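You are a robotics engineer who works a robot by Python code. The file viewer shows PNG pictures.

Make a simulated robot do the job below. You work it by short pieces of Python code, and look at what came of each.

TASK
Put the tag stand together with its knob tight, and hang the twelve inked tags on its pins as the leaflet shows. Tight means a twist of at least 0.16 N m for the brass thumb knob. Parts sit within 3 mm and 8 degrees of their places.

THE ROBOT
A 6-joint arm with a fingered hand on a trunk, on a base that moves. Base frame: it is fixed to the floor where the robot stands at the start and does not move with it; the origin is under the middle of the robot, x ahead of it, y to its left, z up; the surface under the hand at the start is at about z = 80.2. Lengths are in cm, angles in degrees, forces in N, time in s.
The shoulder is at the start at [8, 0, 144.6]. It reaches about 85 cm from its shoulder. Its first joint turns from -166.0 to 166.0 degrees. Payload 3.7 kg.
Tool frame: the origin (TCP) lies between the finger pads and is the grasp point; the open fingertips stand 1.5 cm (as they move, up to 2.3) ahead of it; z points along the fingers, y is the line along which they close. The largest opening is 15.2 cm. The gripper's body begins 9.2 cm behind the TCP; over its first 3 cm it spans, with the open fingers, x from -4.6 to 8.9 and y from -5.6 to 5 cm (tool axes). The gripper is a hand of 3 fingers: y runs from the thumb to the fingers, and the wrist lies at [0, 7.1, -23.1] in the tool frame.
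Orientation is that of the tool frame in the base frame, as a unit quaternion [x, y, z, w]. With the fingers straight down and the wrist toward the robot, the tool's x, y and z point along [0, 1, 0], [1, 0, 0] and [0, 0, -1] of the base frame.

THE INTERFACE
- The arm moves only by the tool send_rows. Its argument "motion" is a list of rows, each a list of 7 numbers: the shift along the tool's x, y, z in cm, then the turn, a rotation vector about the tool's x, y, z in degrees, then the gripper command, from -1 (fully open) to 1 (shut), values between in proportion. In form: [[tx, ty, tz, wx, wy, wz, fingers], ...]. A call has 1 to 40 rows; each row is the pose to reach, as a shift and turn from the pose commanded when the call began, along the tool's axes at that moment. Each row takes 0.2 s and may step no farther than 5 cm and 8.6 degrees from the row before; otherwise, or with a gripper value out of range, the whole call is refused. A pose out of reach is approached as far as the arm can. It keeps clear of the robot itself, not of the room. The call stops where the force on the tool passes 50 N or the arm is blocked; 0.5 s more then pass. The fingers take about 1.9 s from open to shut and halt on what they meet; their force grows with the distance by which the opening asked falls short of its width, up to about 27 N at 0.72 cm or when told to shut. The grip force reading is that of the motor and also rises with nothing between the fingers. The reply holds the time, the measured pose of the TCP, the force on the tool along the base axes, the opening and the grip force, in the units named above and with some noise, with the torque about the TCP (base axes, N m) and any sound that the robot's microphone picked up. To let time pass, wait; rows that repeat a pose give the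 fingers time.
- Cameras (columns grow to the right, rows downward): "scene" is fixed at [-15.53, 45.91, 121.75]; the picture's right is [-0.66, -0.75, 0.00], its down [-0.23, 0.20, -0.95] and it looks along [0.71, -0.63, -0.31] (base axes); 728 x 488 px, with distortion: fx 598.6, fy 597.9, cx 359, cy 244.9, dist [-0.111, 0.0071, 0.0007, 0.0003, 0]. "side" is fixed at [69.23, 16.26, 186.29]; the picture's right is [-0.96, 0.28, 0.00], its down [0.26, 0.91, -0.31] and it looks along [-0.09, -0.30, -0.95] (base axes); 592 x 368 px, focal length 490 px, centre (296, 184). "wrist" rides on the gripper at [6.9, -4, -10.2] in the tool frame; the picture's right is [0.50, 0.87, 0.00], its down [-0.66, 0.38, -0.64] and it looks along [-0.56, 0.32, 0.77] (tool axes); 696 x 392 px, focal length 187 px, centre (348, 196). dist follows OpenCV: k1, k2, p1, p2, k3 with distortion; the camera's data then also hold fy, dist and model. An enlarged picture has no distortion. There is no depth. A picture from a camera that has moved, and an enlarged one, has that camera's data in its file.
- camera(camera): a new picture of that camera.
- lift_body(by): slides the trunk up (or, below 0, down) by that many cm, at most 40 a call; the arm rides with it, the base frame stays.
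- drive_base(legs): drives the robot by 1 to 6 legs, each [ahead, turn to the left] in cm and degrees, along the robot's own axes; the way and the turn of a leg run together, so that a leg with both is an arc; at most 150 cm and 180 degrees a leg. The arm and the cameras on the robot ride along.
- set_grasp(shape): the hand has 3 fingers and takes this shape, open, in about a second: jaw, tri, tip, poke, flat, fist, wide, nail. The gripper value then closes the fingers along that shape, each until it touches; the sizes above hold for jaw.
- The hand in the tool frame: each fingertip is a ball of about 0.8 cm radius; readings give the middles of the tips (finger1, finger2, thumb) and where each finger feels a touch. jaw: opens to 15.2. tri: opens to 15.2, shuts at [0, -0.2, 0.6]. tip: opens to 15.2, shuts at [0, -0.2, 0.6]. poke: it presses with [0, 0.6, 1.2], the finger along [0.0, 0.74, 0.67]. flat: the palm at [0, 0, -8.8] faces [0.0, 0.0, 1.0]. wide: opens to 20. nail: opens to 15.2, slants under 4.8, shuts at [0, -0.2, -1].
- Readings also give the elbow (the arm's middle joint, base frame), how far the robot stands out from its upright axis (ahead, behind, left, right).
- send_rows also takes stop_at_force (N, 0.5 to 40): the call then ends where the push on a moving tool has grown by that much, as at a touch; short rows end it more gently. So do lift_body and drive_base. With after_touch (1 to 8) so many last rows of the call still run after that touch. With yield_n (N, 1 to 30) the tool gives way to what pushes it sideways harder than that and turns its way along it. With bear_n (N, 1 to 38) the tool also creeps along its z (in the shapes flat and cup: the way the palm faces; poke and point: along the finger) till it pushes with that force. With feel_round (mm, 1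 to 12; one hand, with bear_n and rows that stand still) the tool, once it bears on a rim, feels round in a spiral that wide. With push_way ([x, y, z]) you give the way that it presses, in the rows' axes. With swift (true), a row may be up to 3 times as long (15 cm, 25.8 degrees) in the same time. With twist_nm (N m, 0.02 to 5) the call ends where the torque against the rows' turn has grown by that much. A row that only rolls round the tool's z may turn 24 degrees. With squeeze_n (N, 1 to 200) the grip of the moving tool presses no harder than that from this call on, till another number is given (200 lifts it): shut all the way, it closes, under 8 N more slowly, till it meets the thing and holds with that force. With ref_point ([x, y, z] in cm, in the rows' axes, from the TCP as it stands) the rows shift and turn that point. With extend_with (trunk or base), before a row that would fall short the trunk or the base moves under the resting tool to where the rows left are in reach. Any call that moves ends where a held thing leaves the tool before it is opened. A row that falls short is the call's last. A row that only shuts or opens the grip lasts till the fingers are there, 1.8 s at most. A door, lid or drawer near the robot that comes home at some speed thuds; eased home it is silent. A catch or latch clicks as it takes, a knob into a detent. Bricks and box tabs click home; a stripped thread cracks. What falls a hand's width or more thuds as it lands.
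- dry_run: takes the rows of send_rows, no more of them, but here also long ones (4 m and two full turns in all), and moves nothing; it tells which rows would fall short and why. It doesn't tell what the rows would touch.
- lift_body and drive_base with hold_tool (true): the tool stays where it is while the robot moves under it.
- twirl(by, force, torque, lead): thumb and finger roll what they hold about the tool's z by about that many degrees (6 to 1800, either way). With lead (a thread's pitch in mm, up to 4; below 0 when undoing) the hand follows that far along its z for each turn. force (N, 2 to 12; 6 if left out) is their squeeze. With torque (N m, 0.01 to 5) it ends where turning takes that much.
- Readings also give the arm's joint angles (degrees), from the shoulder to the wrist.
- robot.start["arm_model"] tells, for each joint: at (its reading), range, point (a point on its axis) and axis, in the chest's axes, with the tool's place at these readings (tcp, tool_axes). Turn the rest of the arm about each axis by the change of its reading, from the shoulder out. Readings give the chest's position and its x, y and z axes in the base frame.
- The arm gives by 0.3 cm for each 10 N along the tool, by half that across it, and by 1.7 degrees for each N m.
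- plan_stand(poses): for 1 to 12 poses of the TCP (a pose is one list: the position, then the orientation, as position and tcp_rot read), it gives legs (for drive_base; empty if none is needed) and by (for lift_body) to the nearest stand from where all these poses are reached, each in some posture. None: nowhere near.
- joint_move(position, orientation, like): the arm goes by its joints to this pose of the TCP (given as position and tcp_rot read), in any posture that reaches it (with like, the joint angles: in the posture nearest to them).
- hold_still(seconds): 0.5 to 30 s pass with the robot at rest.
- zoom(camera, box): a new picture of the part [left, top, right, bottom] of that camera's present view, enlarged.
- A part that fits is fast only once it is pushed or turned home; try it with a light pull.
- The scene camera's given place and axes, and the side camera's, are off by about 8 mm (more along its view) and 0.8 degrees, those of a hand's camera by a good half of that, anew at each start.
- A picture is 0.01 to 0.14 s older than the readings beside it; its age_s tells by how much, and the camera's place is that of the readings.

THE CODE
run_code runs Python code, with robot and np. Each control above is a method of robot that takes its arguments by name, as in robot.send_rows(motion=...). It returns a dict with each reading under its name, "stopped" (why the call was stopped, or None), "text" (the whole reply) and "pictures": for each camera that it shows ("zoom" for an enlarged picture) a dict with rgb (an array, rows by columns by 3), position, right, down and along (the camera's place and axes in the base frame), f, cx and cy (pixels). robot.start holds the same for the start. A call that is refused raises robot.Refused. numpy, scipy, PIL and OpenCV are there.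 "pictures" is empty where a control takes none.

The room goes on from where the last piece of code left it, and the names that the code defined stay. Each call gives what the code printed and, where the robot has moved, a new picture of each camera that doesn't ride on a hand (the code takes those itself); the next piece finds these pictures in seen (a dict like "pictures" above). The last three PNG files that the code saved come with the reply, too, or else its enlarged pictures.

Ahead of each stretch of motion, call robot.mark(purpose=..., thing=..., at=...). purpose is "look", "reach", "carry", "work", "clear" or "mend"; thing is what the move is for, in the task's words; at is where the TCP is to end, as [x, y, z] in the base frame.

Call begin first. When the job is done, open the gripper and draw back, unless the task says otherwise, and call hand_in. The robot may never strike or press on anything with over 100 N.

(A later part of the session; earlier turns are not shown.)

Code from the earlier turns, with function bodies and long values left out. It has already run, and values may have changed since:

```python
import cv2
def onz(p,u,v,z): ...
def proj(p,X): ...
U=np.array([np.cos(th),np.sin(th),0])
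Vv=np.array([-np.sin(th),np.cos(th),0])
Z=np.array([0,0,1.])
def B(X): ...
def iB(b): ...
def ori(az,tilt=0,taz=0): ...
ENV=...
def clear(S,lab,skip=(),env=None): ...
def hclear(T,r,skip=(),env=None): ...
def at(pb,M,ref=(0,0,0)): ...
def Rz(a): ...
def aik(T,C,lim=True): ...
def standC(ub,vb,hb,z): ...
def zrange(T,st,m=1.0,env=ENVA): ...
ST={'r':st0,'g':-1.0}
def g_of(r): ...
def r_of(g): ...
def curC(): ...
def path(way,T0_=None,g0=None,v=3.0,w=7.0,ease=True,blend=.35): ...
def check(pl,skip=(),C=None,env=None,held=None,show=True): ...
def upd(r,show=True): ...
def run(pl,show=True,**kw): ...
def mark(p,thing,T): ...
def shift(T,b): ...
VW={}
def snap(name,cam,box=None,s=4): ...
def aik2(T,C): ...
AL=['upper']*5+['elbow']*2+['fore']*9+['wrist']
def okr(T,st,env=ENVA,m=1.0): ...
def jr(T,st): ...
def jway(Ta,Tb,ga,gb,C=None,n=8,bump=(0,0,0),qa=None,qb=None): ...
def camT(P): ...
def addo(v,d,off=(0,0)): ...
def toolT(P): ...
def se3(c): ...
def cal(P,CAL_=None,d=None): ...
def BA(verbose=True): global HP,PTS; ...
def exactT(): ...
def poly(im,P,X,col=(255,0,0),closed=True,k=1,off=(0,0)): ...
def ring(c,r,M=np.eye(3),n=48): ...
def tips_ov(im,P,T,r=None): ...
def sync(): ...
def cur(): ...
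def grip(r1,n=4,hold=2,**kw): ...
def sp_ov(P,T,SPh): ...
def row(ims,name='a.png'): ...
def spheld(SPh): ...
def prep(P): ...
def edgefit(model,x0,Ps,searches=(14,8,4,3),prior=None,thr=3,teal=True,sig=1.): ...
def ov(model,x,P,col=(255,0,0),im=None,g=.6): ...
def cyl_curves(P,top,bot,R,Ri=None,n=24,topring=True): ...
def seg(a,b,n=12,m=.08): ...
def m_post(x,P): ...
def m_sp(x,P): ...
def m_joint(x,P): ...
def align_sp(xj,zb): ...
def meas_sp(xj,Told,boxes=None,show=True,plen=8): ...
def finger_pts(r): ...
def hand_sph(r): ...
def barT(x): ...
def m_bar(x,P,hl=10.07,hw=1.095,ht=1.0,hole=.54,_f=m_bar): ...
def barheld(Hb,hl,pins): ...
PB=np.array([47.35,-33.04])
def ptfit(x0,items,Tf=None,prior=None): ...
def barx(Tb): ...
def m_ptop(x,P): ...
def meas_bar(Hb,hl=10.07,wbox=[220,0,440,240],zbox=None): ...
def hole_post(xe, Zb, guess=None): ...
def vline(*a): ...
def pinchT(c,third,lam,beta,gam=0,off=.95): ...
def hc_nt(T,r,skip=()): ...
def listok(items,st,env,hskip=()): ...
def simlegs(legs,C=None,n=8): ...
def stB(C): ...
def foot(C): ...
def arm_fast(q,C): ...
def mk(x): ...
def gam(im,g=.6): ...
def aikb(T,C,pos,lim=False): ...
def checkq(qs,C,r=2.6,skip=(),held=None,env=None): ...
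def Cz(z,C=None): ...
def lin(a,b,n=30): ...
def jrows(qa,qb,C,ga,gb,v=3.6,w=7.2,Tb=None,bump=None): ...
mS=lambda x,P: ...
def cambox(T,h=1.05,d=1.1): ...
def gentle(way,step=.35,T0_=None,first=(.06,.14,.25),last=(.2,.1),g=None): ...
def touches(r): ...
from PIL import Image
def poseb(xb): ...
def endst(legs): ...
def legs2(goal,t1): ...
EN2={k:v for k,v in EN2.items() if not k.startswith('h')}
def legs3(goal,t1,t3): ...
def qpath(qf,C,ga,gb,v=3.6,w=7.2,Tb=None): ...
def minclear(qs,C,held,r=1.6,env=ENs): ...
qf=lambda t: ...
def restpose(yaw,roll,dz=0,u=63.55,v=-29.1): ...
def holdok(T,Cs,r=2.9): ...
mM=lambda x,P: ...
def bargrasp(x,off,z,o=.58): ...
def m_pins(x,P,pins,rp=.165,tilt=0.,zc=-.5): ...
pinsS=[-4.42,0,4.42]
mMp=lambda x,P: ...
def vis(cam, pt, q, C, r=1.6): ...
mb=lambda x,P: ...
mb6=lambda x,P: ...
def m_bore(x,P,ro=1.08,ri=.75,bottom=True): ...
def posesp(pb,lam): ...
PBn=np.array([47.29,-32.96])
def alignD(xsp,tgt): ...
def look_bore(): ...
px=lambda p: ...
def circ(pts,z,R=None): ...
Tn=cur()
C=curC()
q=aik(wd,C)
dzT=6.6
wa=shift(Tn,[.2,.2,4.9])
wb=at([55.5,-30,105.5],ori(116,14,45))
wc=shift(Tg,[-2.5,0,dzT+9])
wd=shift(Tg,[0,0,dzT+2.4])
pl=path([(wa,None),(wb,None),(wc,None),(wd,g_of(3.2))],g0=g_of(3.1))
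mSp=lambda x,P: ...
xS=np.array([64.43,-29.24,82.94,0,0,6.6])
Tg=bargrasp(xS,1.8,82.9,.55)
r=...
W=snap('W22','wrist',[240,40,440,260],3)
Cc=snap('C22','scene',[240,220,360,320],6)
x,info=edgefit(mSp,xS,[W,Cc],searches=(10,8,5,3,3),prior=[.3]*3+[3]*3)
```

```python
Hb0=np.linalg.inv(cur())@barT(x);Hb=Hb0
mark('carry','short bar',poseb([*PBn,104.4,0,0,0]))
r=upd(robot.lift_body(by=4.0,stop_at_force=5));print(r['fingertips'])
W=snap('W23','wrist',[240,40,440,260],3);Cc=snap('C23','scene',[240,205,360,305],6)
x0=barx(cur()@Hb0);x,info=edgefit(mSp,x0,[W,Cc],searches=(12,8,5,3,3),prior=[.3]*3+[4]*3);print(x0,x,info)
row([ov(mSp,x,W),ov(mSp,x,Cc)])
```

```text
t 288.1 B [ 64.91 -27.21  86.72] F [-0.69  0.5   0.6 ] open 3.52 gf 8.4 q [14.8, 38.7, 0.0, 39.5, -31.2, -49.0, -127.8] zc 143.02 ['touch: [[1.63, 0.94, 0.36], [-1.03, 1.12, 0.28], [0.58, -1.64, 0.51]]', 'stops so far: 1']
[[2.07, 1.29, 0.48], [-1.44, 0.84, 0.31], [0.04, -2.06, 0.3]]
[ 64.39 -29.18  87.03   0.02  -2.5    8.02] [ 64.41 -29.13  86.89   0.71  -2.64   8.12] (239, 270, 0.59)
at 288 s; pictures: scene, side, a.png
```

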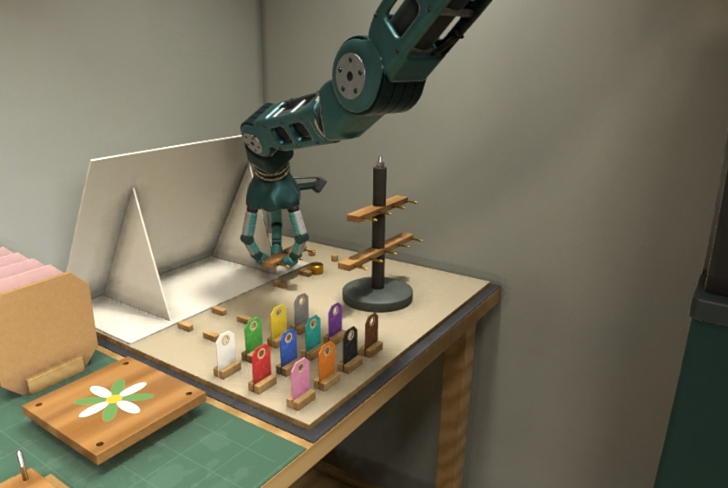

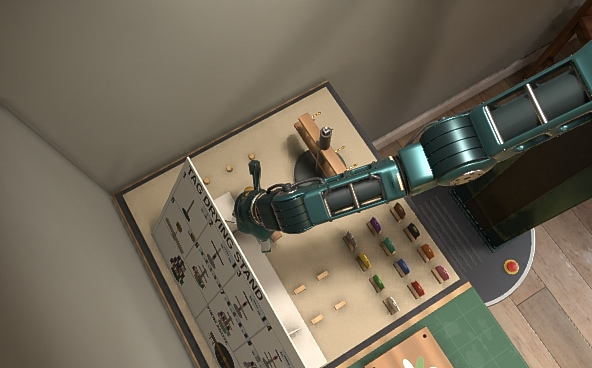

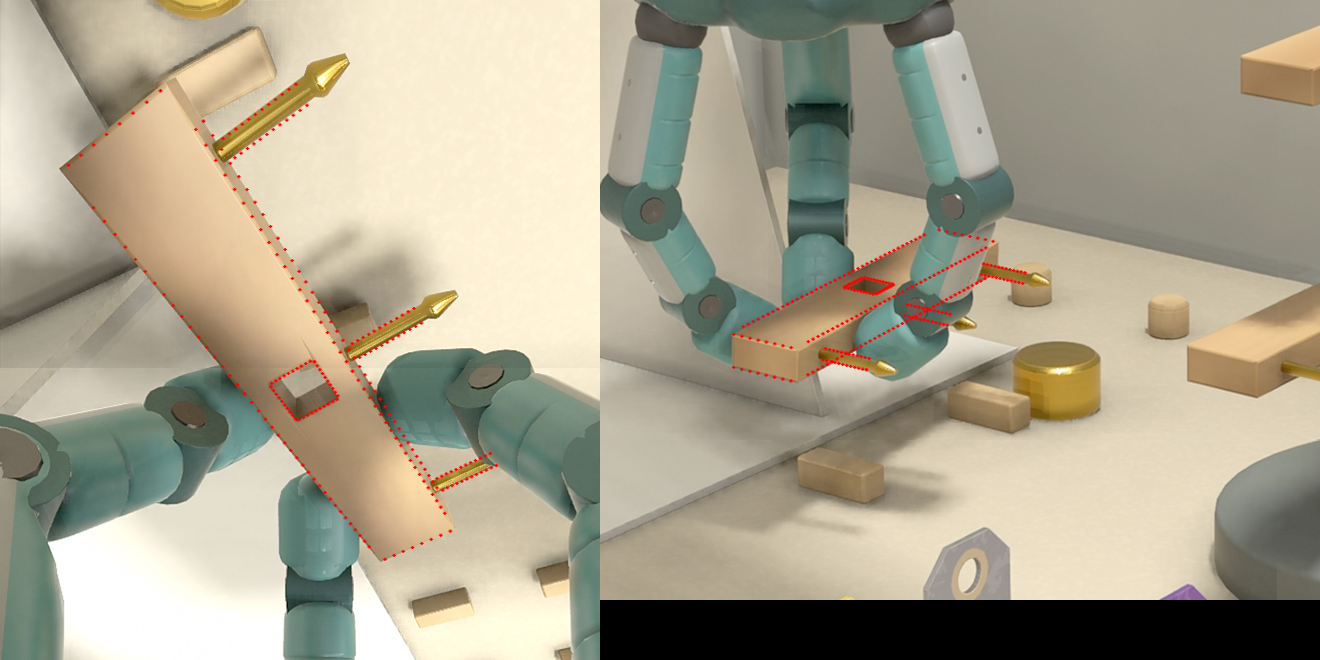

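```python
Hb=np.linalg.inv(cur())@barT((x+x0)/2);HS=barheld(Hb,5.61,pinsS);ENV.pop('barS',None)
T1=poseb([60,-30,97,0,0,5]);T2=poseb([54.5,-31.8,107.8,0,0,2]);T3=poseb([*PBn,107.3,0,0,0])
pl=path([(T1,None),(T2,None),(T3,None)],v=2.8);o,bad=check(pl,held=HS)
check([(poseb([*PBn,z,0,0,0]),g_of(r_)) for z in (104.4,) for r_ in(2.0,3.2)],held=None)
def meas_S():
    x0=barx(cur()@Hb)
    W=snap('Wx','wrist',[240,40,440,260],4);C=snap('Cx','scene',[330,120,440,200],6)
    x,info=edgefit(mSp,x0,[W,C],searches=(6,4,3),prior=[.2]*3+[2]*3);print('pred',x0,'\nfit ',x,info)
    c=proj(cal(W),iB([x[0],x[1],x[2]-.3]))/4+[240,40]
    Zm=snap('Wz','wrist',[int(c[0])-24,int(c[1])-24,int(c[0])+24,int(c[1])+24],6)
    Zb=dict(Zm);k=2.5;Zb['rgb']=cv2.resize(Zm['rgb'],None,fx=k,fy=k,interpolation=cv2.INTER_CUBIC);Zb['f']*=k;Zb['cx']=(Zb['cx']+.5)*k-.5;Zb['cy']=(Zb['cy']+.5)*k-.5
    im=ov(mS,x,Zb,g=.8);im=ov(m_ptop,[*PBn,0],Zb,(0,0,255),im)
    row([im,ov(m_ptop,[*PBn,0],C,(0,0,255),ov(mSp,x,C))]);return x,Zb
if not bad and o[0][0]>.5:
    r=run(pl);print(r['fingertips']);x,Zb=meas_S()
```

```text
rows 13 unreach [] clear [(0.54, 'post', 'th', 12), (1.03, 'post', 'f1', 11), (1.45, 'post', 'held', 12), (2.01, 'spP', 'th', 12), (2.32, 'spP', 'f1', 11)]
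  qmin [  15.   23.   47.  -29. -105. -160.] qmax [  26.   36.  117.  -23.  -54. -131.] maxstep [ 2.  3. 11.  2.  8.  4.]
rows 2 unreach [] clear [(-0.32, 'spP', 'th', 0), (0.09, 'post', 'th', 0), (5.28, 'barM', 'th', 1), (12.3, 'column', 'arm', 0), (16.17, 'pM3', 'elbow', 0)]
  qmin [  26.   19.  114.  -23. -100. -157.] qmax [  26.   19.  114.  -23. -100. -157.] maxstep [0. 0. 0. 0. 0. 0.]
t 291.1 B [ 47.89 -30.96 107.03] F [-0.51  0.03 -0.2 ] open 3.54 gf 8.6 q [26.2, 22.0, 0.0, 117.0, -23.2, -104.9, -159.1] zc 143.02 ['touch: [[1.62, 0.98, 0.43], [-0.96, 1.1, 0.34], [0.56, -1.66, 0.44]]', "joints allow a turn about the tool's z of: [30.0, -10.0]", 'stops so far: 1']
[[2.07, 1.29, 0.48], [-1.54, 0.83, 0.22], [0.04, -2.06, 0.3]]
pred [ 47.1  -32.71 107.13   0.02  -0.23  -0.37] 
fit  [ 47.1  -32.74 107.16  -0.08  -1.27  -0.46] (256, 265, 0.49)
at 291 s; pictures: scene, side, a.png
```

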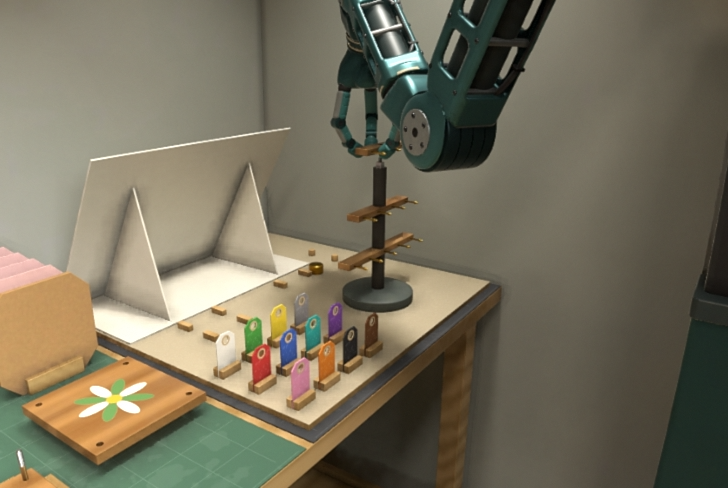

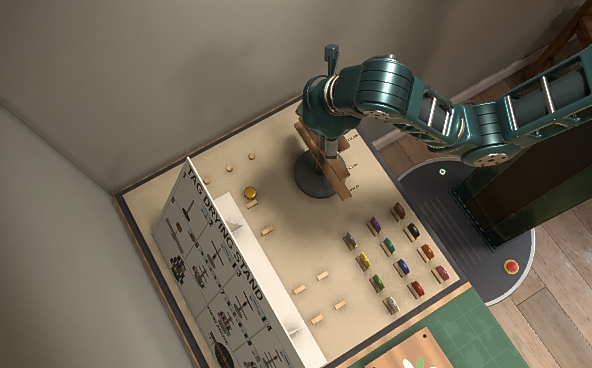

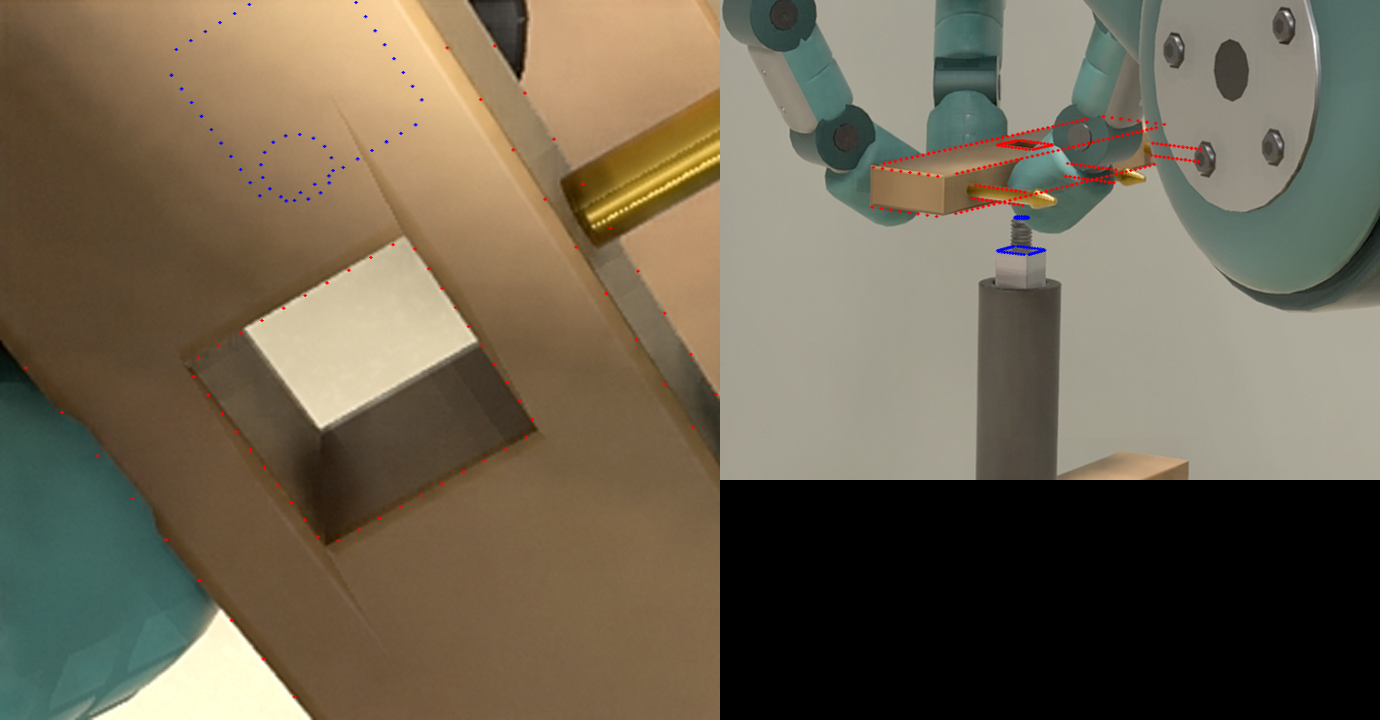

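```python
Tn=cur();Hb=np.linalg.inv(Tn)@barT(x)
Ta=poseb([47.27,-32.94,106.7,0,-.5,0]);Tb_=poseb([47.27,-32.94,105.65,0,-.3,0])
r=run(gentle([Ta,Tb_],step=.35),stop_at_force=3);x,Zb=meas_S()
```

```text
t 293.0 B [ 48.04 -31.32 105.51] F [ 0.47 -0.96 -0.1 ] open 3.54 gf 8.2 q [26.4, 21.2, 0.0, 114.2, -22.7, -102.2, -158.7] zc 143.02 ['touch: [[1.64, 0.92, 0.5], [-0.98, 1.04, 0.34], [0.66, -1.67, 0.44]]', "joints allow a turn about the tool's z of: [40.0, -10.0]", 'stops so far: 1']
pred [ 47.42 -33.17 105.78   0.16  -0.41   0.08] 
fit  [ 47.43 -33.17 105.76   0.25  -0.37   0.09] (272, 278, 0.45)
at 293 s; pictures: scene, side, a.png
```

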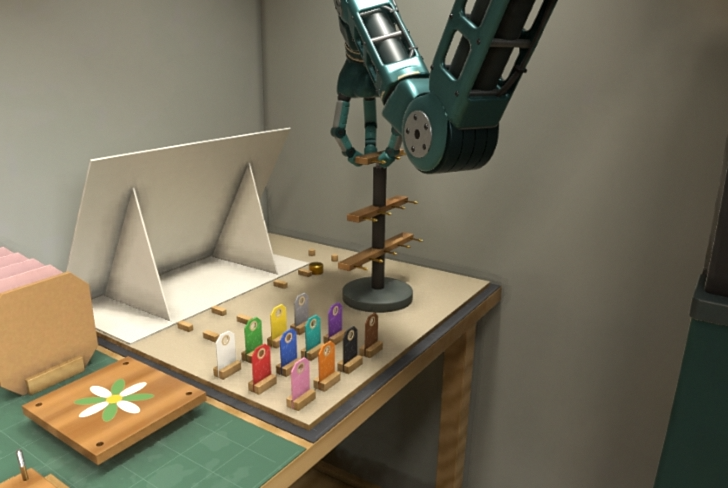

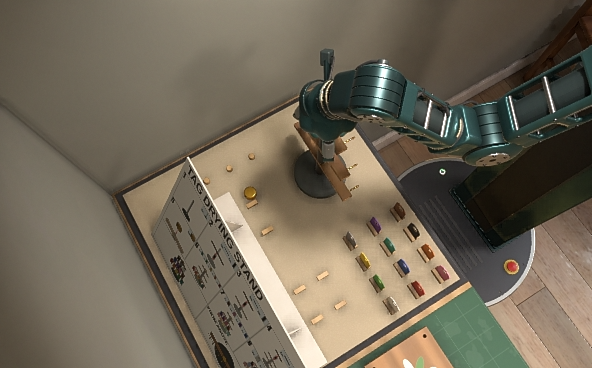

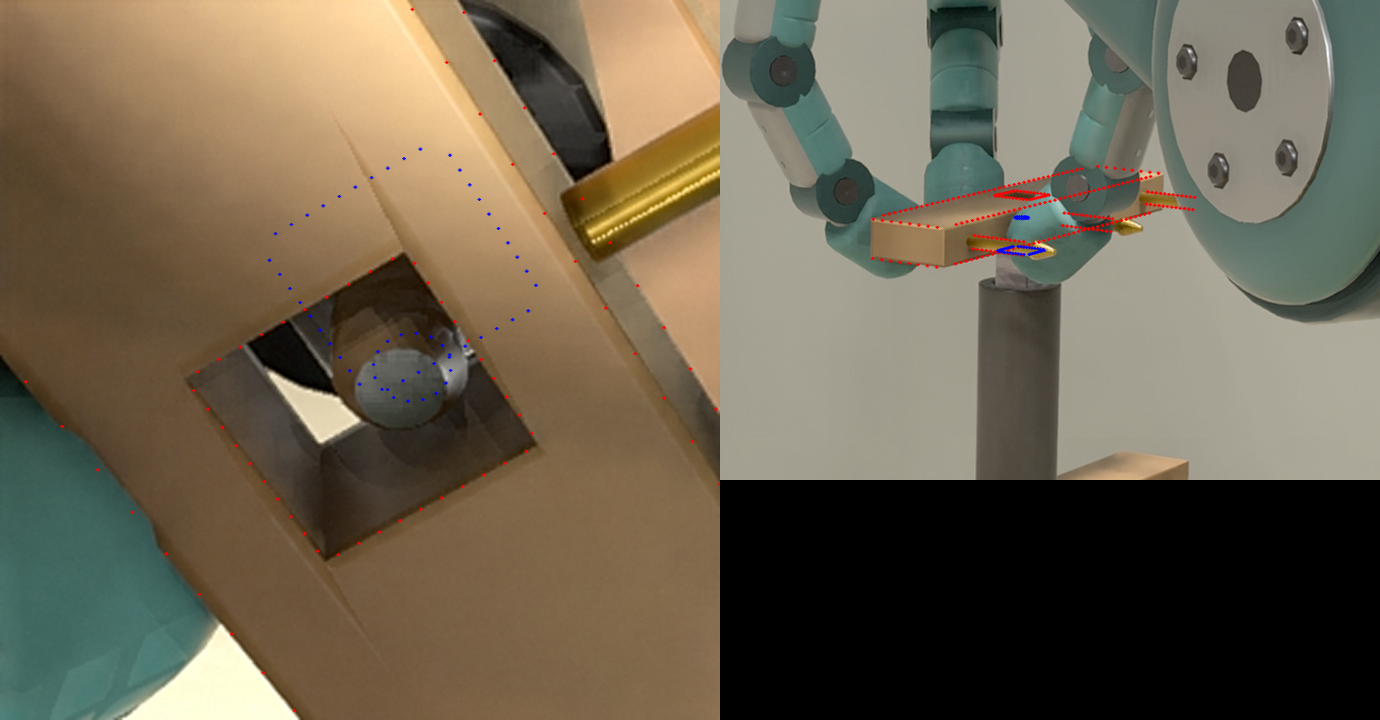

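```python
Zc=cal(Zb);st=B(onz(Zc,400,388,105.21));hc=np.mean([B(onz(Zc,*p,x[2])) for p in [(188,381),(405,254),(538,445),(327,560)]],0);print(st,hc,B(onz(Zc,322,445,x[2]-1))-[.54,.54,0])
d=st[:2]-hc[:2];print(d)
Tn=cur();r=run([(shift(Tn,[*(d*.45),-.05]),ST['g']),(shift(Tn,[*(d*.88),-.15]),ST['g'])]);x,Zb=meas_S()
```

```text
[ 47.39 -32.9  105.21] [ 47.43 -33.16 105.76] [ 47.43 -33.14 104.76]
[-0.04  0.26]
t 293.6 B [ 47.96 -31.14 105.43] F [-0.61 -0.35 -0.3 ] open 3.54 gf 8.7 q [26.2, 20.8, 0.0, 114.6, -22.8, -102.2, -158.5] zc 143.02 ['touch: [[1.56, 0.96, 0.39], [-0.96, 1.09, 0.31], [0.6, -1.75, 0.44]]', "joints allow a turn about the tool's z of: [40.0, -10.0]", 'stops so far: 1']
pred [ 47.21 -32.89 105.59   0.14  -0.41   0.02] 
fit  [ 47.2  -32.89 105.6    0.01  -0.48  -0.01] (254, 280, 0.46)
at 294 s; pictures: scene, side, a.png
```

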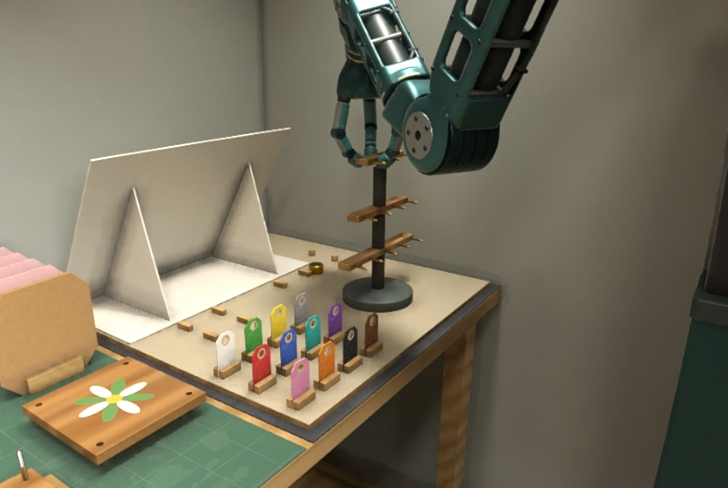

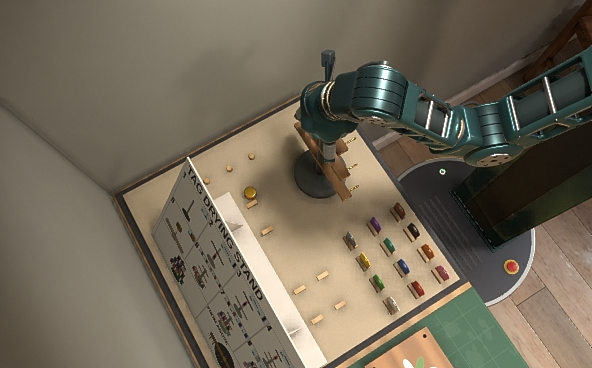

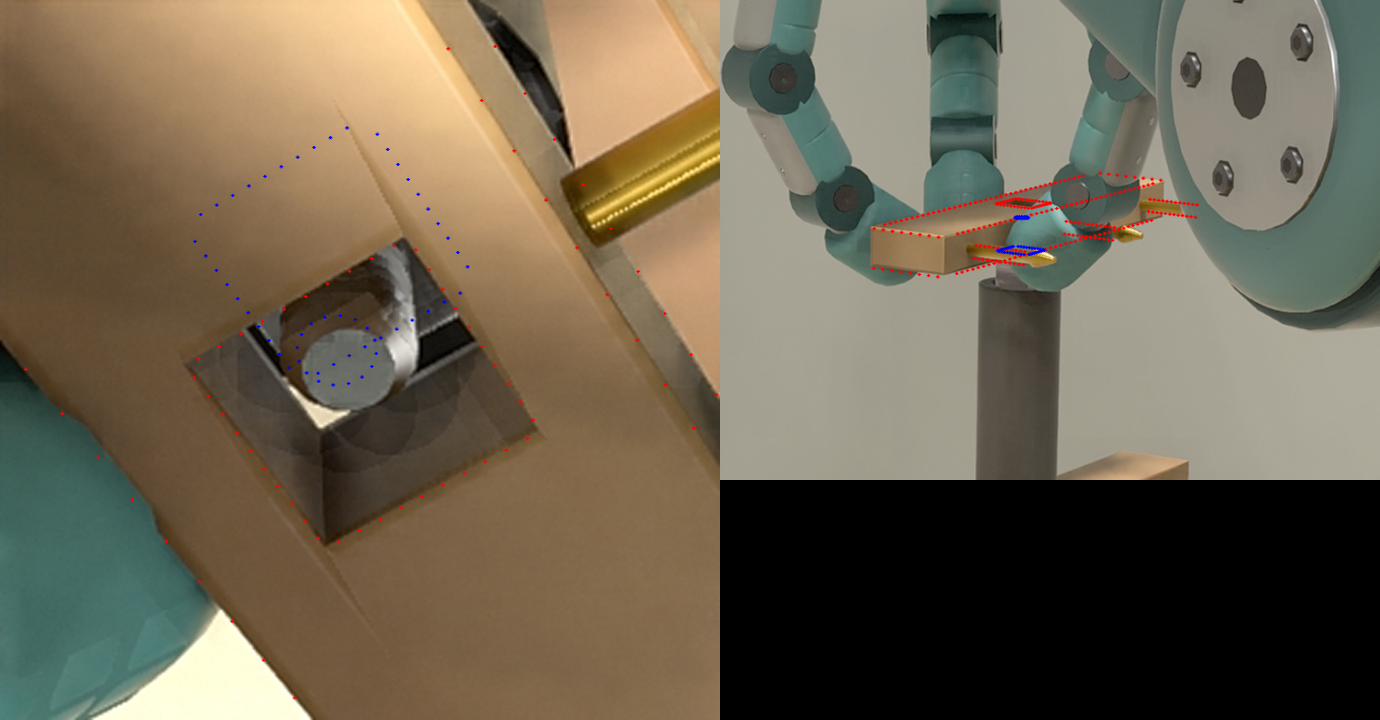

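```python
Zc=cal(Zb);st=B(onz(Zc,347,369,105.21));hc=np.mean([B(onz(Zc,*p,x[2])) for p in [(187,365),(405,238),(538,431),(327,544)]],0)
pu=B(onz(Zc,273,343,104.34))[0]-.49;pv=B(onz(Zc,440,329,104.34))[1]-.49
print(st,hc,pu,pv);d=(st[:2]+[pu,pv])/2-hc[:2];print(d)
Tn=cur();g=ST['g'];d=np.clip(d*.85,-.1,.1)
pl=[(shift(Tn,[*d,-dz]),g) for dz in (0,.06,.16,.27,.39,.52,.66,.8,.94,1.06,1.18,1.28,1.38)]
r=run(pl,stop_at_force=3);print(barx(cur()@Hb),r['fingertips']);x,Zb=meas_S()
```

```text
[ 47.3  -32.86 105.21] [ 47.2 -32.9 105.6] 47.27592354102917 -32.852399016894374
[0.09 0.04]
t 296.8 B [ 48.03 -31.17 104.17] F [-0.62 -0.76  1.3 ] open 3.49 gf 11.7 q [26.0, 19.7, 0.0, 113.2, -22.7, -99.9, -157.5] zc 143.02 ['touch: [[1.57, 1.02, 0.4], [-0.88, 0.99, 0.28], [0.51, -1.66, 0.31]]', "joints allow a turn about the tool's z of: [40.0, -10.0]", 'stops so far: 1', "stopped in row 13: the force on the tool changed by as much as was asked; the commanded pose now lies on the row's line, as far along as the tool got"]
[ 47.33 -32.82 104.39   0.06  -0.39   0.27] [[2.07, 1.29, 0.48], [-1.4, 0.8, 0.19], [-0.03, -1.92, 0.34]]
pred [ 47.33 -32.82 104.39   0.06  -0.39   0.27] 
fit  [ 47.31 -32.77 104.4   -1.43  -2.43   0.39] (185, 206, 0.6)
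at 297 s; pictures: scene, side, a.png
```

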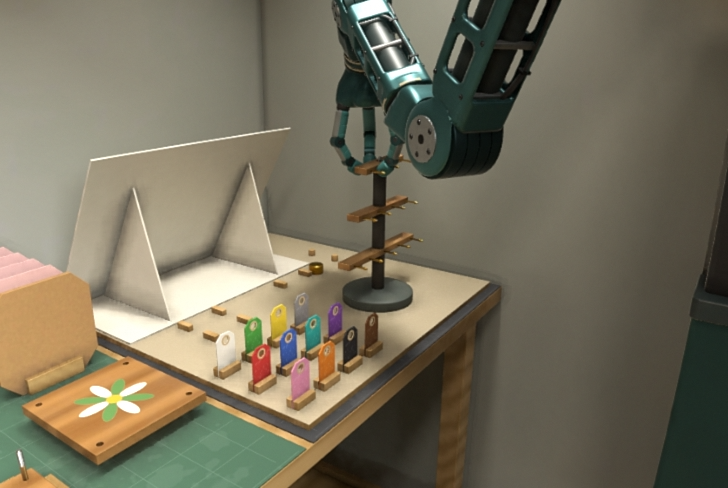

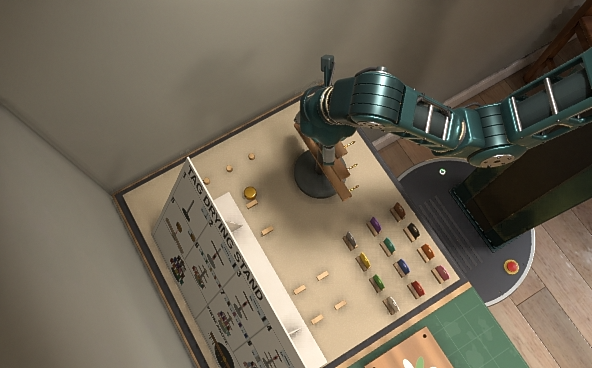

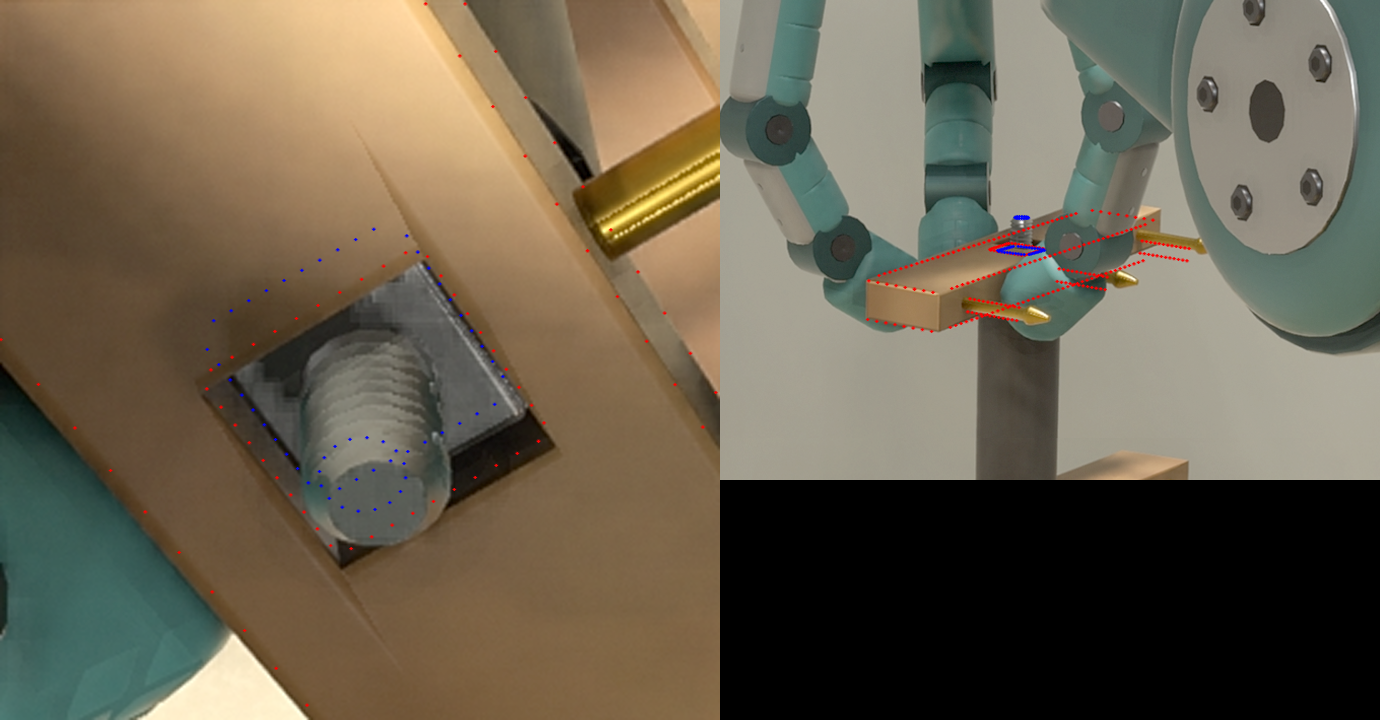

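```python
ENV['barS']=('b',[PB[0],PB[1],103.9],[1.1,5.61,.5])
for i,y in enumerate(pinsS):ENV['pS%d'%i]=('b',[PB[0]-2.36,PB[1]+y,103.9],[1.27,.22,.22])
def m_knob(x,P):
    # x: top centre (base frame), axis tilt u,v (deg), R, H, chamfer
    a=np.radians(x[3])*U+np.radians(x[4])*Vv+Z;a/=np.linalg.norm(a);top=x[:3];R,H,ch=x[5:8]
    e1=np.cross(Vv,a);e1/=np.linalg.norm(e1);e2=np.cross(a,e1)
    if 'kb' not in P:
        d=P['position']-top;P['kb']=(np.arctan2(d@e2,d@e1),np.hypot(d@e1,d@e2))
    a0,dd=P['kb'];C_=lambda t:np.cos(t)[:,None]*e1+np.sin(t)[:,None]*e2
    out=[top+(R-ch)*C_(np.linspace(0,2*np.pi,40,endpoint=False))]
    if dd>R+.5:
        ph=np.arccos(R/dd)
        out+=[seg(top-a*ch+R*C_(np.array([a0+s*ph]))[0],top-a*(H-ch)+R*C_(np.array([a0+s*ph]))[0],10,.08) for s in(-1,1)]
        out.append(top-a*(H-ch*.6)+(R-.1*ch)*C_(a0+np.linspace(-ph,ph,24)*.85))
    return out
Vs=[VW[k] for k in ('C11','C23','W11','W10','S11')]
xk,info=edgefit(m_knob,np.r_[iB([63.43,-36.8,82.6]),0,0,1.4,1.7,.15],Vs,searches=(8,5,3,3),prior=[.4]*3+[.01,.01,.2,.3,.1]);print(B(xk[:3]),xk[3:],info)
def crop(P,model,x,c,h=130):
    p=proj(cal(P),c).astype(int);im=ov(model,x,P);im=np.pad(im,((h,h),(h,h),(0,0)));return im[p[1]:p[1]+2*h,p[0]:p[0]+2*h]
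row([crop(P,m_knob,xk,xk[:3]-Z*.7) for P in Vs])
K=B(xk[:3])
for az in (55,65,75,85,185,195,205,315):
    T=at([K[0],K[1],82.7],ori(az));print(az,hclear(T,2.8,skip=('knob',))[:3],zrange(T,stB(curC()),env=ENV))
for az in range(40,200,15):
    print(az,[zrange(at([*PBn,z],ori(az)),stB(curC()),env=ENV) for z in (108,106)])
```

```text
[ 63.47 -36.94  82.61] [ 0.   -0.    1.36  1.74  0.07] (222, 248, 0.66)
55 [(-0.16, 'restS1', 'f19'), (0.09, 'leafbase', 'f29'), (0.12, 'table', 'f19')] None
65 [(0.09, 'leafbase', 'f29'), (0.12, 'table', 'f19'), (0.3, 'restS1', 'f19')] None
75 [(0.12, 'table', 'f19'), (0.16, 'leafbase', 'f29'), (0.33, 'restS1', 'f29')] (128, 128)
85 [(-0.18, 'restS1', 'f29'), (0.12, 'table', 'f19'), (0.29, 'leafbase', 'f29')] (131, 131)
185 [(0.09, 'leafbase', 'th9'), (0.12, 'table', 'f19'), (0.3, 'restS1', 'f29')] None
195 [(0.12, 'table', 'f19'), (0.16, 'leafbase', 'th9'), (0.33, 'restS1', 'th9')] None
205 [(-0.18, 'restS1', 'th9'), (0.12, 'table', 'f19'), (0.29, 'leafbase', 'th9')] None
315 [(0.12, 'table', 'f19'), (0.16, 'leafbase', 'f19'), (0.33, 'restS1', 'f19')] None
40 [None, None]
55 [None, None]
70 [None, (148, 148)]
85 [(145, 148), (143, 148)]
100 [(142, 148), (140, 148)]
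115 [(140, 148), (138, 148)]
130 [(147, 148), (145, 148)]
145 [None, None]
160 [(144, 148), (142, 148)]
175 [(140, 148), (138, 148)]
190 [(142, 148), (140, 148)]
at 297 s; pictures: a.png
```

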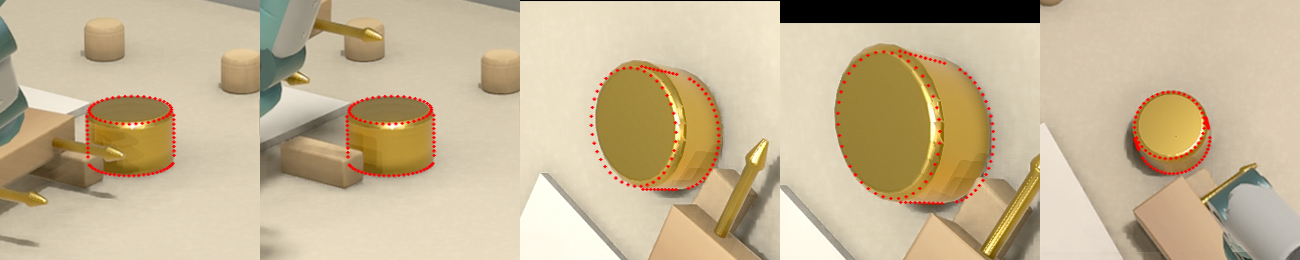

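```python
st0=stB(curC())
for st in [st0,(5.5,-8.47,15),(5.5,-8.47,25),(5.5,-3,0)]:
  for az in (70,76,82):
    T=at([K[0],K[1],82.7],ori(az));out=[]
    for z in range(116,136,2):
        C=standC(*st,z);q=aik(T,C)
        if q is None:continue
        S,sc=arm_fast(q,C);c=clear(S,AL)[0];out.append((z,int(q[2]),c[0],c[1],c[2][:2]))
    print(np.round(st,1),az,out[-4:])
print(AL)
```

```text
[ 5.4 -8.5 -0.6] 70 [(120, 44, -0.13, 'barS', 'fo'), (122, 40, -0.26, 'barS', 'fo'), (124, 35, -0.2, 'barS', 'fo'), (126, 27, 0.51, 'barS', 'fo')]
[ 5.4 -8.5 -0.6] 76 [(122, 46, -0.14, 'barS', 'fo'), (124, 41, -0.15, 'barS', 'fo'), (126, 35, 0.05, 'barS', 'fo'), (128, 27, 0.96, 'barS', 'fo')]
[ 5.4 -8.5 -0.6] 82 [(124, 46, -0.24, 'barS', 'fo'), (126, 41, -0.23, 'barS', 'fo'), (128, 35, 0.17, 'barS', 'fo'), (130, 25, 1.37, 'barS', 'fo')]
[ 5.5 -8.5 15. ] 70 [(118, 40, 0.41, 'barS', 'fo'), (120, 36, 0.33, 'barS', 'fo'), (122, 30, 0.44, 'barS', 'fo'), (124, 18, 1.35, 'leaf', 'wr')]
[ 5.5 -8.5 15. ] 76 [(120, 42, 0.43, 'barS', 'fo'), (122, 37, 0.43, 'barS', 'fo'), (124, 31, 0.62, 'barS', 'fo'), (126, 21, 1.63, 'barS', 'fo')]
[ 5.5 -8.5 15. ] 82 [(122, 43, 0.3, 'barS', 'fo'), (124, 38, 0.31, 'barS', 'fo'), (126, 32, 0.64, 'barS', 'fo'), (128, 20, 1.94, 'barS', 'fo')]
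[ 5.5 -8.5 25. ] 70 [(116, 34, 0.65, 'barS', 'fo'), (118, 30, 0.63, 'barS', 'fo'), (120, 22, 0.89, 'barS', 'fo')]
[ 5.5 -8.5 25. ] 76 [(116, 41, 0.18, 'barM', 'el'), (118, 37, 0.71, 'barS', 'fo'), (120, 33, 0.72, 'barS', 'fo'), (122, 26, 0.95, 'barS', 'fo')]
[ 5.5 -8.5 25. ] 82 [(118, 43, 0.5, 'barM', 'el'), (120, 40, 0.57, 'barS', 'fo'), (122, 35, 0.58, 'barS', 'fo'), (124, 28, 0.9, 'barS', 'fo')]
[ 5.5 -3.   0. ] 70 [(116, 31, 1.27, 'barS', 'fo'), (118, 26, 1.31, 'barS', 'fo')]
[ 5.5 -3.   0. ] 76 [(116, 38, 1.0, 'barM', 'el'), (118, 35, 1.33, 'barS', 'fo'), (120, 30, 1.33, 'barS', 'fo'), (122, 21, 1.79, 'barS', 'fo')]
[ 5.5 -3.   0. ] 82 [(118, 41, 1.22, 'barS', 'fo'), (120, 37, 1.17, 'barS', 'fo'), (122, 32, 1.22, 'barS', 'fo'), (124, 23, 1.72, 'barS', 'fo')]
['upper', 'upper', 'upper', 'upper', 'upper', 'elbow', 'elbow', 'fore', 'fore', 'fore', 'fore', 'fore', 'fore', 'fore', 'fore', 'fore', 'wrist']
at 297 s; pictures: none, as the robot has not moved
```

```python
C0=curC()
for az in (78,82,86):
  for tilt,taz in [(0,0),(3,90),(3,130),(3,170),(5,130)]:
    T=at([K[0],K[1],82.2],ori(az,tilt,taz),[0,0,.5]);out=[]
    for z in np.arange(126,140,1.):
        C=Cz(z,C0);q=aik(T,C)
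        if q is None or q[2]<20:continue
        S,sc=arm_fast(q,C);c=clear(S,AL)[0];out.append((z,int(q[2]),int(q[4]),c[0],c[1]))
    print(az,tilt,taz,hclear(T,2.5,skip=('knob',))[:2],out[-3:])
```

```text
78 0 0 [(0.12, 'restS1', 'f29'), (0.15, 'table', 'f19')] [(np.float64(127.0), 34, -82, 0.2, 'barS'), (np.float64(128.0), 30, -79, 0.63, 'barS'), (np.float64(129.0), 24, -76, 1.37, 'barS')]
78 3 90 [(0.05, 'table', 'f19'), (0.13, 'restS1', 'f29')] [(np.float64(128.0), 33, -80, 0.98, 'barS'), (np.float64(129.0), 29, -78, 1.41, 'barS'), (np.float64(130.0), 21, -74, 2.24, 'barS')]
78 3 130 [(0.01, 'table', 'f19'), (0.14, 'restS1', 'f29')] [(np.float64(129.0), 36, -79, 0.66, 'barS'), (np.float64(130.0), 32, -77, 1.07, 'barS'), (np.float64(131.0), 26, -73, 1.72, 'barS')]
78 3 170 [(0.03, 'table', 'f19'), (0.15, 'restS1', 'f29')] [(np.float64(130.0), 34, -77, 0.51, 'barS'), (np.float64(131.0), 29, -74, 1.07, 'barS'), (np.float64(132.0), 21, -70, 2.02, 'barS')]
78 5 130 [(-0.09, 'table', 'f19'), (0.15, 'restS1', 'f29')] [(np.float64(130.0), 37, -78, 0.86, 'barS'), (np.float64(131.0), 33, -75, 1.18, 'barS'), (np.float64(132.0), 28, -72, 1.71, 'barS')]
82 0 0 [(-0.07, 'restS1', 'f29'), (0.15, 'table', 'f19')] [(np.float64(128.0), 35, -79, 0.18, 'barS'), (np.float64(129.0), 31, -76, 0.64, 'barS'), (np.float64(130.0), 25, -73, 1.38, 'barS')]
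82 3 90 [(-0.06, 'restS1', 'f29'), (0.06, 'table', 'f19')] [(np.float64(129.0), 34, -77, 1.01, 'barS'), (np.float64(130.0), 29, -75, 1.46, 'barS'), (np.float64(131.0), 22, -71, 2.29, 'barS')]
82 3 130 [(-0.05, 'restS1', 'f29'), (0.01, 'table', 'f19')] [(np.float64(130.0), 36, -76, 0.67, 'barS'), (np.float64(131.0), 32, -73, 1.08, 'barS'), (np.float64(132.0), 26, -70, 1.72, 'barS')]
82 3 170 [(-0.04, 'restS1', 'f29'), (0.02, 'table', 'f19')] [(np.float64(131.0), 34, -73, 0.48, 'barS'), (np.float64(132.0), 29, -70, 1.08, 'barS'), (np.float64(133.0), 20, -66, 2.12, 'barS')]
82 5 130 [(-0.09, 'table', 'f19'), (-0.04, 'restS1', 'f29')] [(np.float64(131.0), 37, -74, 0.83, 'barS'), (np.float64(132.0), 33, -72, 1.2, 'barS'), (np.float64(133.0), 27, -69, 1.78, 'barS')]
86 0 0 [(-0.26, 'restS1', 'f29'), (0.15, 'table', 'f19')] [(np.float64(129.0), 36, -76, 0.22, 'barS'), (np.float64(130.0), 31, -73, 0.71, 'barS'), (np.float64(131.0), 25, -70, 1.47, 'barS')]
86 3 90 [(-0.26, 'restS1', 'f29'), (0.07, 'table', 'f19')] [(np.float64(130.0), 34, -74, 1.05, 'barS'), (np.float64(131.0), 29, -71, 1.49, 'barS'), (np.float64(132.0), 22, -67, 2.28, 'barS')]
86 3 130 [(-0.25, 'restS1', 'f29'), (0.01, 'table', 'f19')] [(np.float64(131.0), 36, -72, 0.63, 'barS'), (np.float64(132.0), 31, -70, 1.08, 'barS'), (np.float64(133.0), 25, -66, 1.8, 'barS')]
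86 3 170 [(-0.24, 'restS1', 'f29'), (0.02, 'table', 'f19')] [(np.float64(131.0), 38, -72, 0.05, 'barS'), (np.float64(132.0), 34, -70, 0.51, 'barS'), (np.float64(133.0), 28, -67, 1.17, 'barS')]
86 5 130 [(-0.24, 'restS1', 'f29'), (-0.08, 'table', 'f19')] [(np.float64(132.0), 37, -71, 0.85, 'barS'), (np.float64(133.0), 32, -68, 1.27, 'barS'), (np.float64(134.0), 26, -65, 1.92, 'barS')]
at 297 s; pictures: none, as the robot has not moved
```

```python
Tn=cur();print([hclear(Tn,r_)[:2] for r_ in (3,5,8.4)])
mark('clear','short bar',shift(Tn,[0,0,4]))
r=upd(robot.set_grasp(shape='tip'));ST['g']=-1.;print(r['fingertips'],r['shape'])
Cc=snap('Cx','scene',[330,120,440,200],6);W=snap('Wx','wrist',[240,40,440,260],3)
x,info=edgefit(mSp,[47.3,-32.9,104.4,0,0,0],[W,Cc],searches=(8,6,4,3),prior=[.2]*3+[3]*3);print(x,info);row([ov(mSp,x,W),gam(Cc['rgb'],.8)])
C=curC();Tk=at([K[0],K[1],82.2],ori(78,1.5,90),[0,0,.5]);dzT=C[2,3]-129
wa=shift(cur(),[1,0,3.6]);wb=at([56,-33,108],ori(102));wc=shift(Tk,[-1.5,0.3,dzT+7]);wd=shift(Tk,[0,0,dzT+2.5])
pl=path([(wa,g_of(6.5)),(wb,g_of(4)),(wc,g_of(2.7)),(wd,None)]);o,bad=check(pl)
q=aik(wd,C);checkq([q]*8,[Cz(z) for z in np.linspace(C[2,3],129,8)],2.7);check([(shift(Tk,[0,0,z]),g_of(2.7)) for z in (2.5,1.5,.8,0)],C=Cz(129),skip=('table','knob'))
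```

```text
[[(0.15, 'barS', 'th9'), (0.26, 'spP', 'th9')], [(1.07, 'pS1', 'f19'), (1.09, 'barS', 'th9')], [(2.66, 'barS', 'th8'), (3.36, 'pS2', 'f18')]]
t 297.7 B [ 48.03 -31.13 104.15] F [ 0.37 -0.93 -0.3 ] open 13.91 gf 0.0 q [26.0, 19.7, 0.0, 113.2, -22.7, -99.9, -157.4] zc 143.02 ['stops so far: 1']
[[6.85, 4.0, 0.79], [-6.75, 3.98, 0.79], [0.03, -8.15, 0.61]] tip
[ 47.33 -32.86 104.46   0.04  -0.08   0.19] (366, 379, 0.47)
rows 13 unreach [] clear [(1.45, 'post', 'f1', 4), (1.88, 'barS', 'f1', 4), (2.58, 'leaf', 'f2', 10), (2.61, 'pS2', 'f1', 1), (2.64, 'pS1', 'f1', 2)]
  qmin [  21.   21.   38.  -41. -105. -159.] qmax [ 26.  53. 114. -23. -84. -98.] maxstep [ 1.  4. 12.  3.  5.  9.]
8 clear [(1.35, 'knob', 'f1', 7), (1.45, 'barS', 'fore', 7), (1.78, 'restS1', 'f2', 7), (2.06, 'leaf', 'wrist', 7), (2.42, 'leafbase', 'f2', 7)] limits [] 
   q [ 21.  53.  38. -41. -84. -98.] [ 21.  53.  38. -41. -84. -98.]
rows 4 unreach [] clear [(0.16, 'restS1', 'f2', 3), (0.25, 'leafbase', 'f2', 3), (1.29, 'barS', 'fore', 2), (2.05, 'leaf', 'wrist', 1), (2.52, 'rib1', 'f2', 3)]
  qmin [ 21.  53.  27. -42. -84. -98.] qmax [ 21.  55.  38. -41. -77. -92.] maxstep [0. 1. 4. 0. 2. 2.]
at 298 s; pictures: scene, side, a.png
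```

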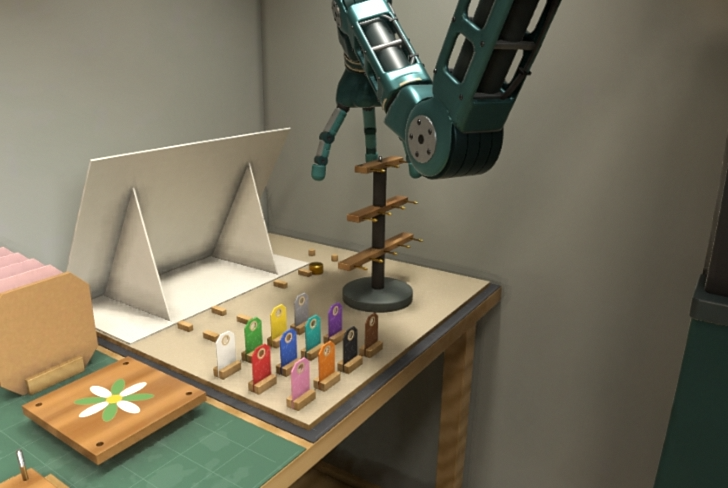

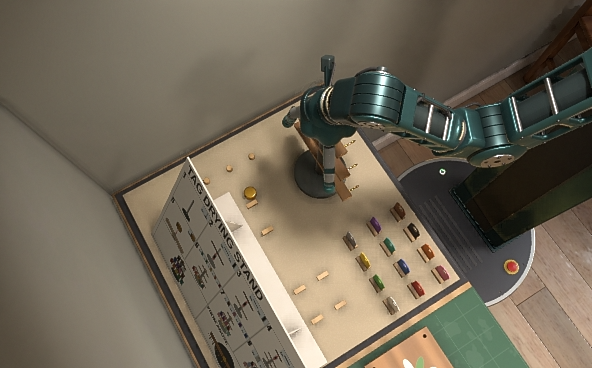

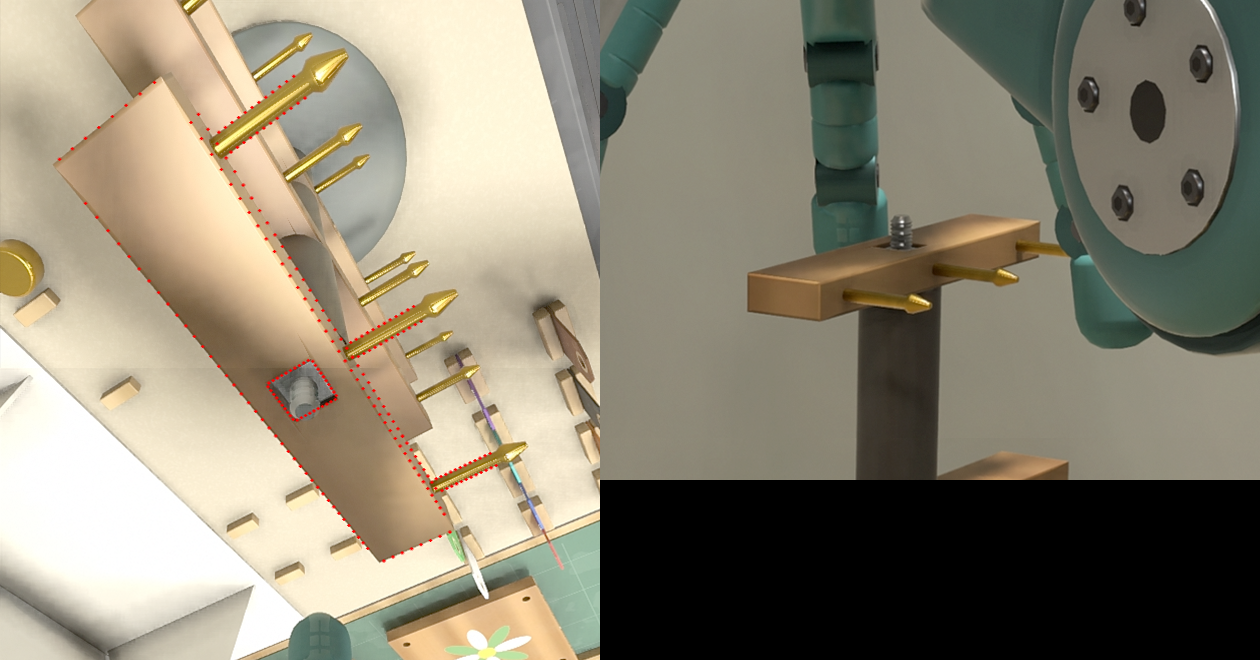

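```python
Zs=snap('Zs','scene',[368,148,394,170],6);Image.fromarray(gam(Zs['rgb'],.7)).resize((780,660),Image.BICUBIC).save('b.png')
wa=shift(cur(),[.7,0,4.0]);wb=at([56,-33,108.6],ori(102))
pl=path([(wa,g_of(6.3)),(wb,g_of(3.6)),(wc,g_of(2.7)),(wd,None)]);o,bad=check(pl)
gs=[-1,-1]+[g for T,g in pl];o2,_=check([(T,gs[i]) for i,(T,g) in enumerate(pl)])
if not bad and o[0][0]>1 and o2[0][0]>1:
    mark('reach','brass thumb knob',Tk);r=run(pl);print(r['fingertips'])
    if not r['stopped']: r=upd(robot.lift_body(by=-(curC()[2,3]-129.1),stop_at_force=6))
W=snap('W24','wrist',[290,110,410,250],5);Cc=snap('C24','scene',[280,230,360,300],6);S=snap('S24','side',[230,120,380,240],4)
mk=lambda x,P:m_knob(np.r_[x,0,0,1.37,1.72,.1],P)
xk2,info=edgefit(mk,xk[:3],[W,Cc],searches=(8,5,3,3),prior=[.3]*3);print(B(xk2),info,B(cur()[:3,3]))
row([ov(mk,xk2,W),ov(mk,xk2,Cc),S['rgb']])
```

```text
rows 13 unreach [] clear [(1.89, 'post', 'f1', 4), (2.37, 'barS', 'f1', 4), (2.57, 'leaf', 'f2', 10), (2.62, 'barS', 'th', 0), (2.76, 'pS2', 'f1', 1)]
  qmin [  21.   21.   38.  -41. -106. -159.] qmax [ 26.  53. 115. -23. -84. -98.] maxstep [ 1.  4. 12.  3.  5. 10.]
rows 13 unreach [] clear [(2.01, 'post', 'f1', 5), (2.38, 'barS', 'f1', 5), (2.41, 'leaf', 'f2', 10), (2.79, 'barS', 'th', 0), (3.22, 'pS1', 'f1', 4)]
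  qmin [  21.   21.   38.  -41. -106. -159.] qmax [ 26.  53. 115. -23. -84. -98.] maxstep [ 1.  4. 12.  3.  5. 10.]
t 301.1 B [ 63.53 -37.    99.16] F [ 0.3  -0.81 -0.8 ] open 3.85 gf 0.1 q [21.4, 53.5, 0.0, 36.4, -41.1, -83.1, -97.6] zc 143.02 ["joints allow a turn about the tool's z of: [10.0, -60.0]", 'stops so far: 1']
[[2.22, 1.27, 0.6], [-2.25, 1.27, 0.6], [0.04, -2.72, 0.56]]
t 310.5 B [ 63.54 -37.07  85.34] F [ 0.07 -0.12  0.6 ] open 3.85 gf 0.0 q [21.5, 53.8, 0.0, 36.1, -41.2, -83.3, -97.2] zc 129.12 ['stops so far: 1']
[ 63.47 -36.94  82.61] (83, 88, 0.6) [ 63.61 -37.13  85.29]
at 310 s; pictures: scene, side, b.png, a.png
```

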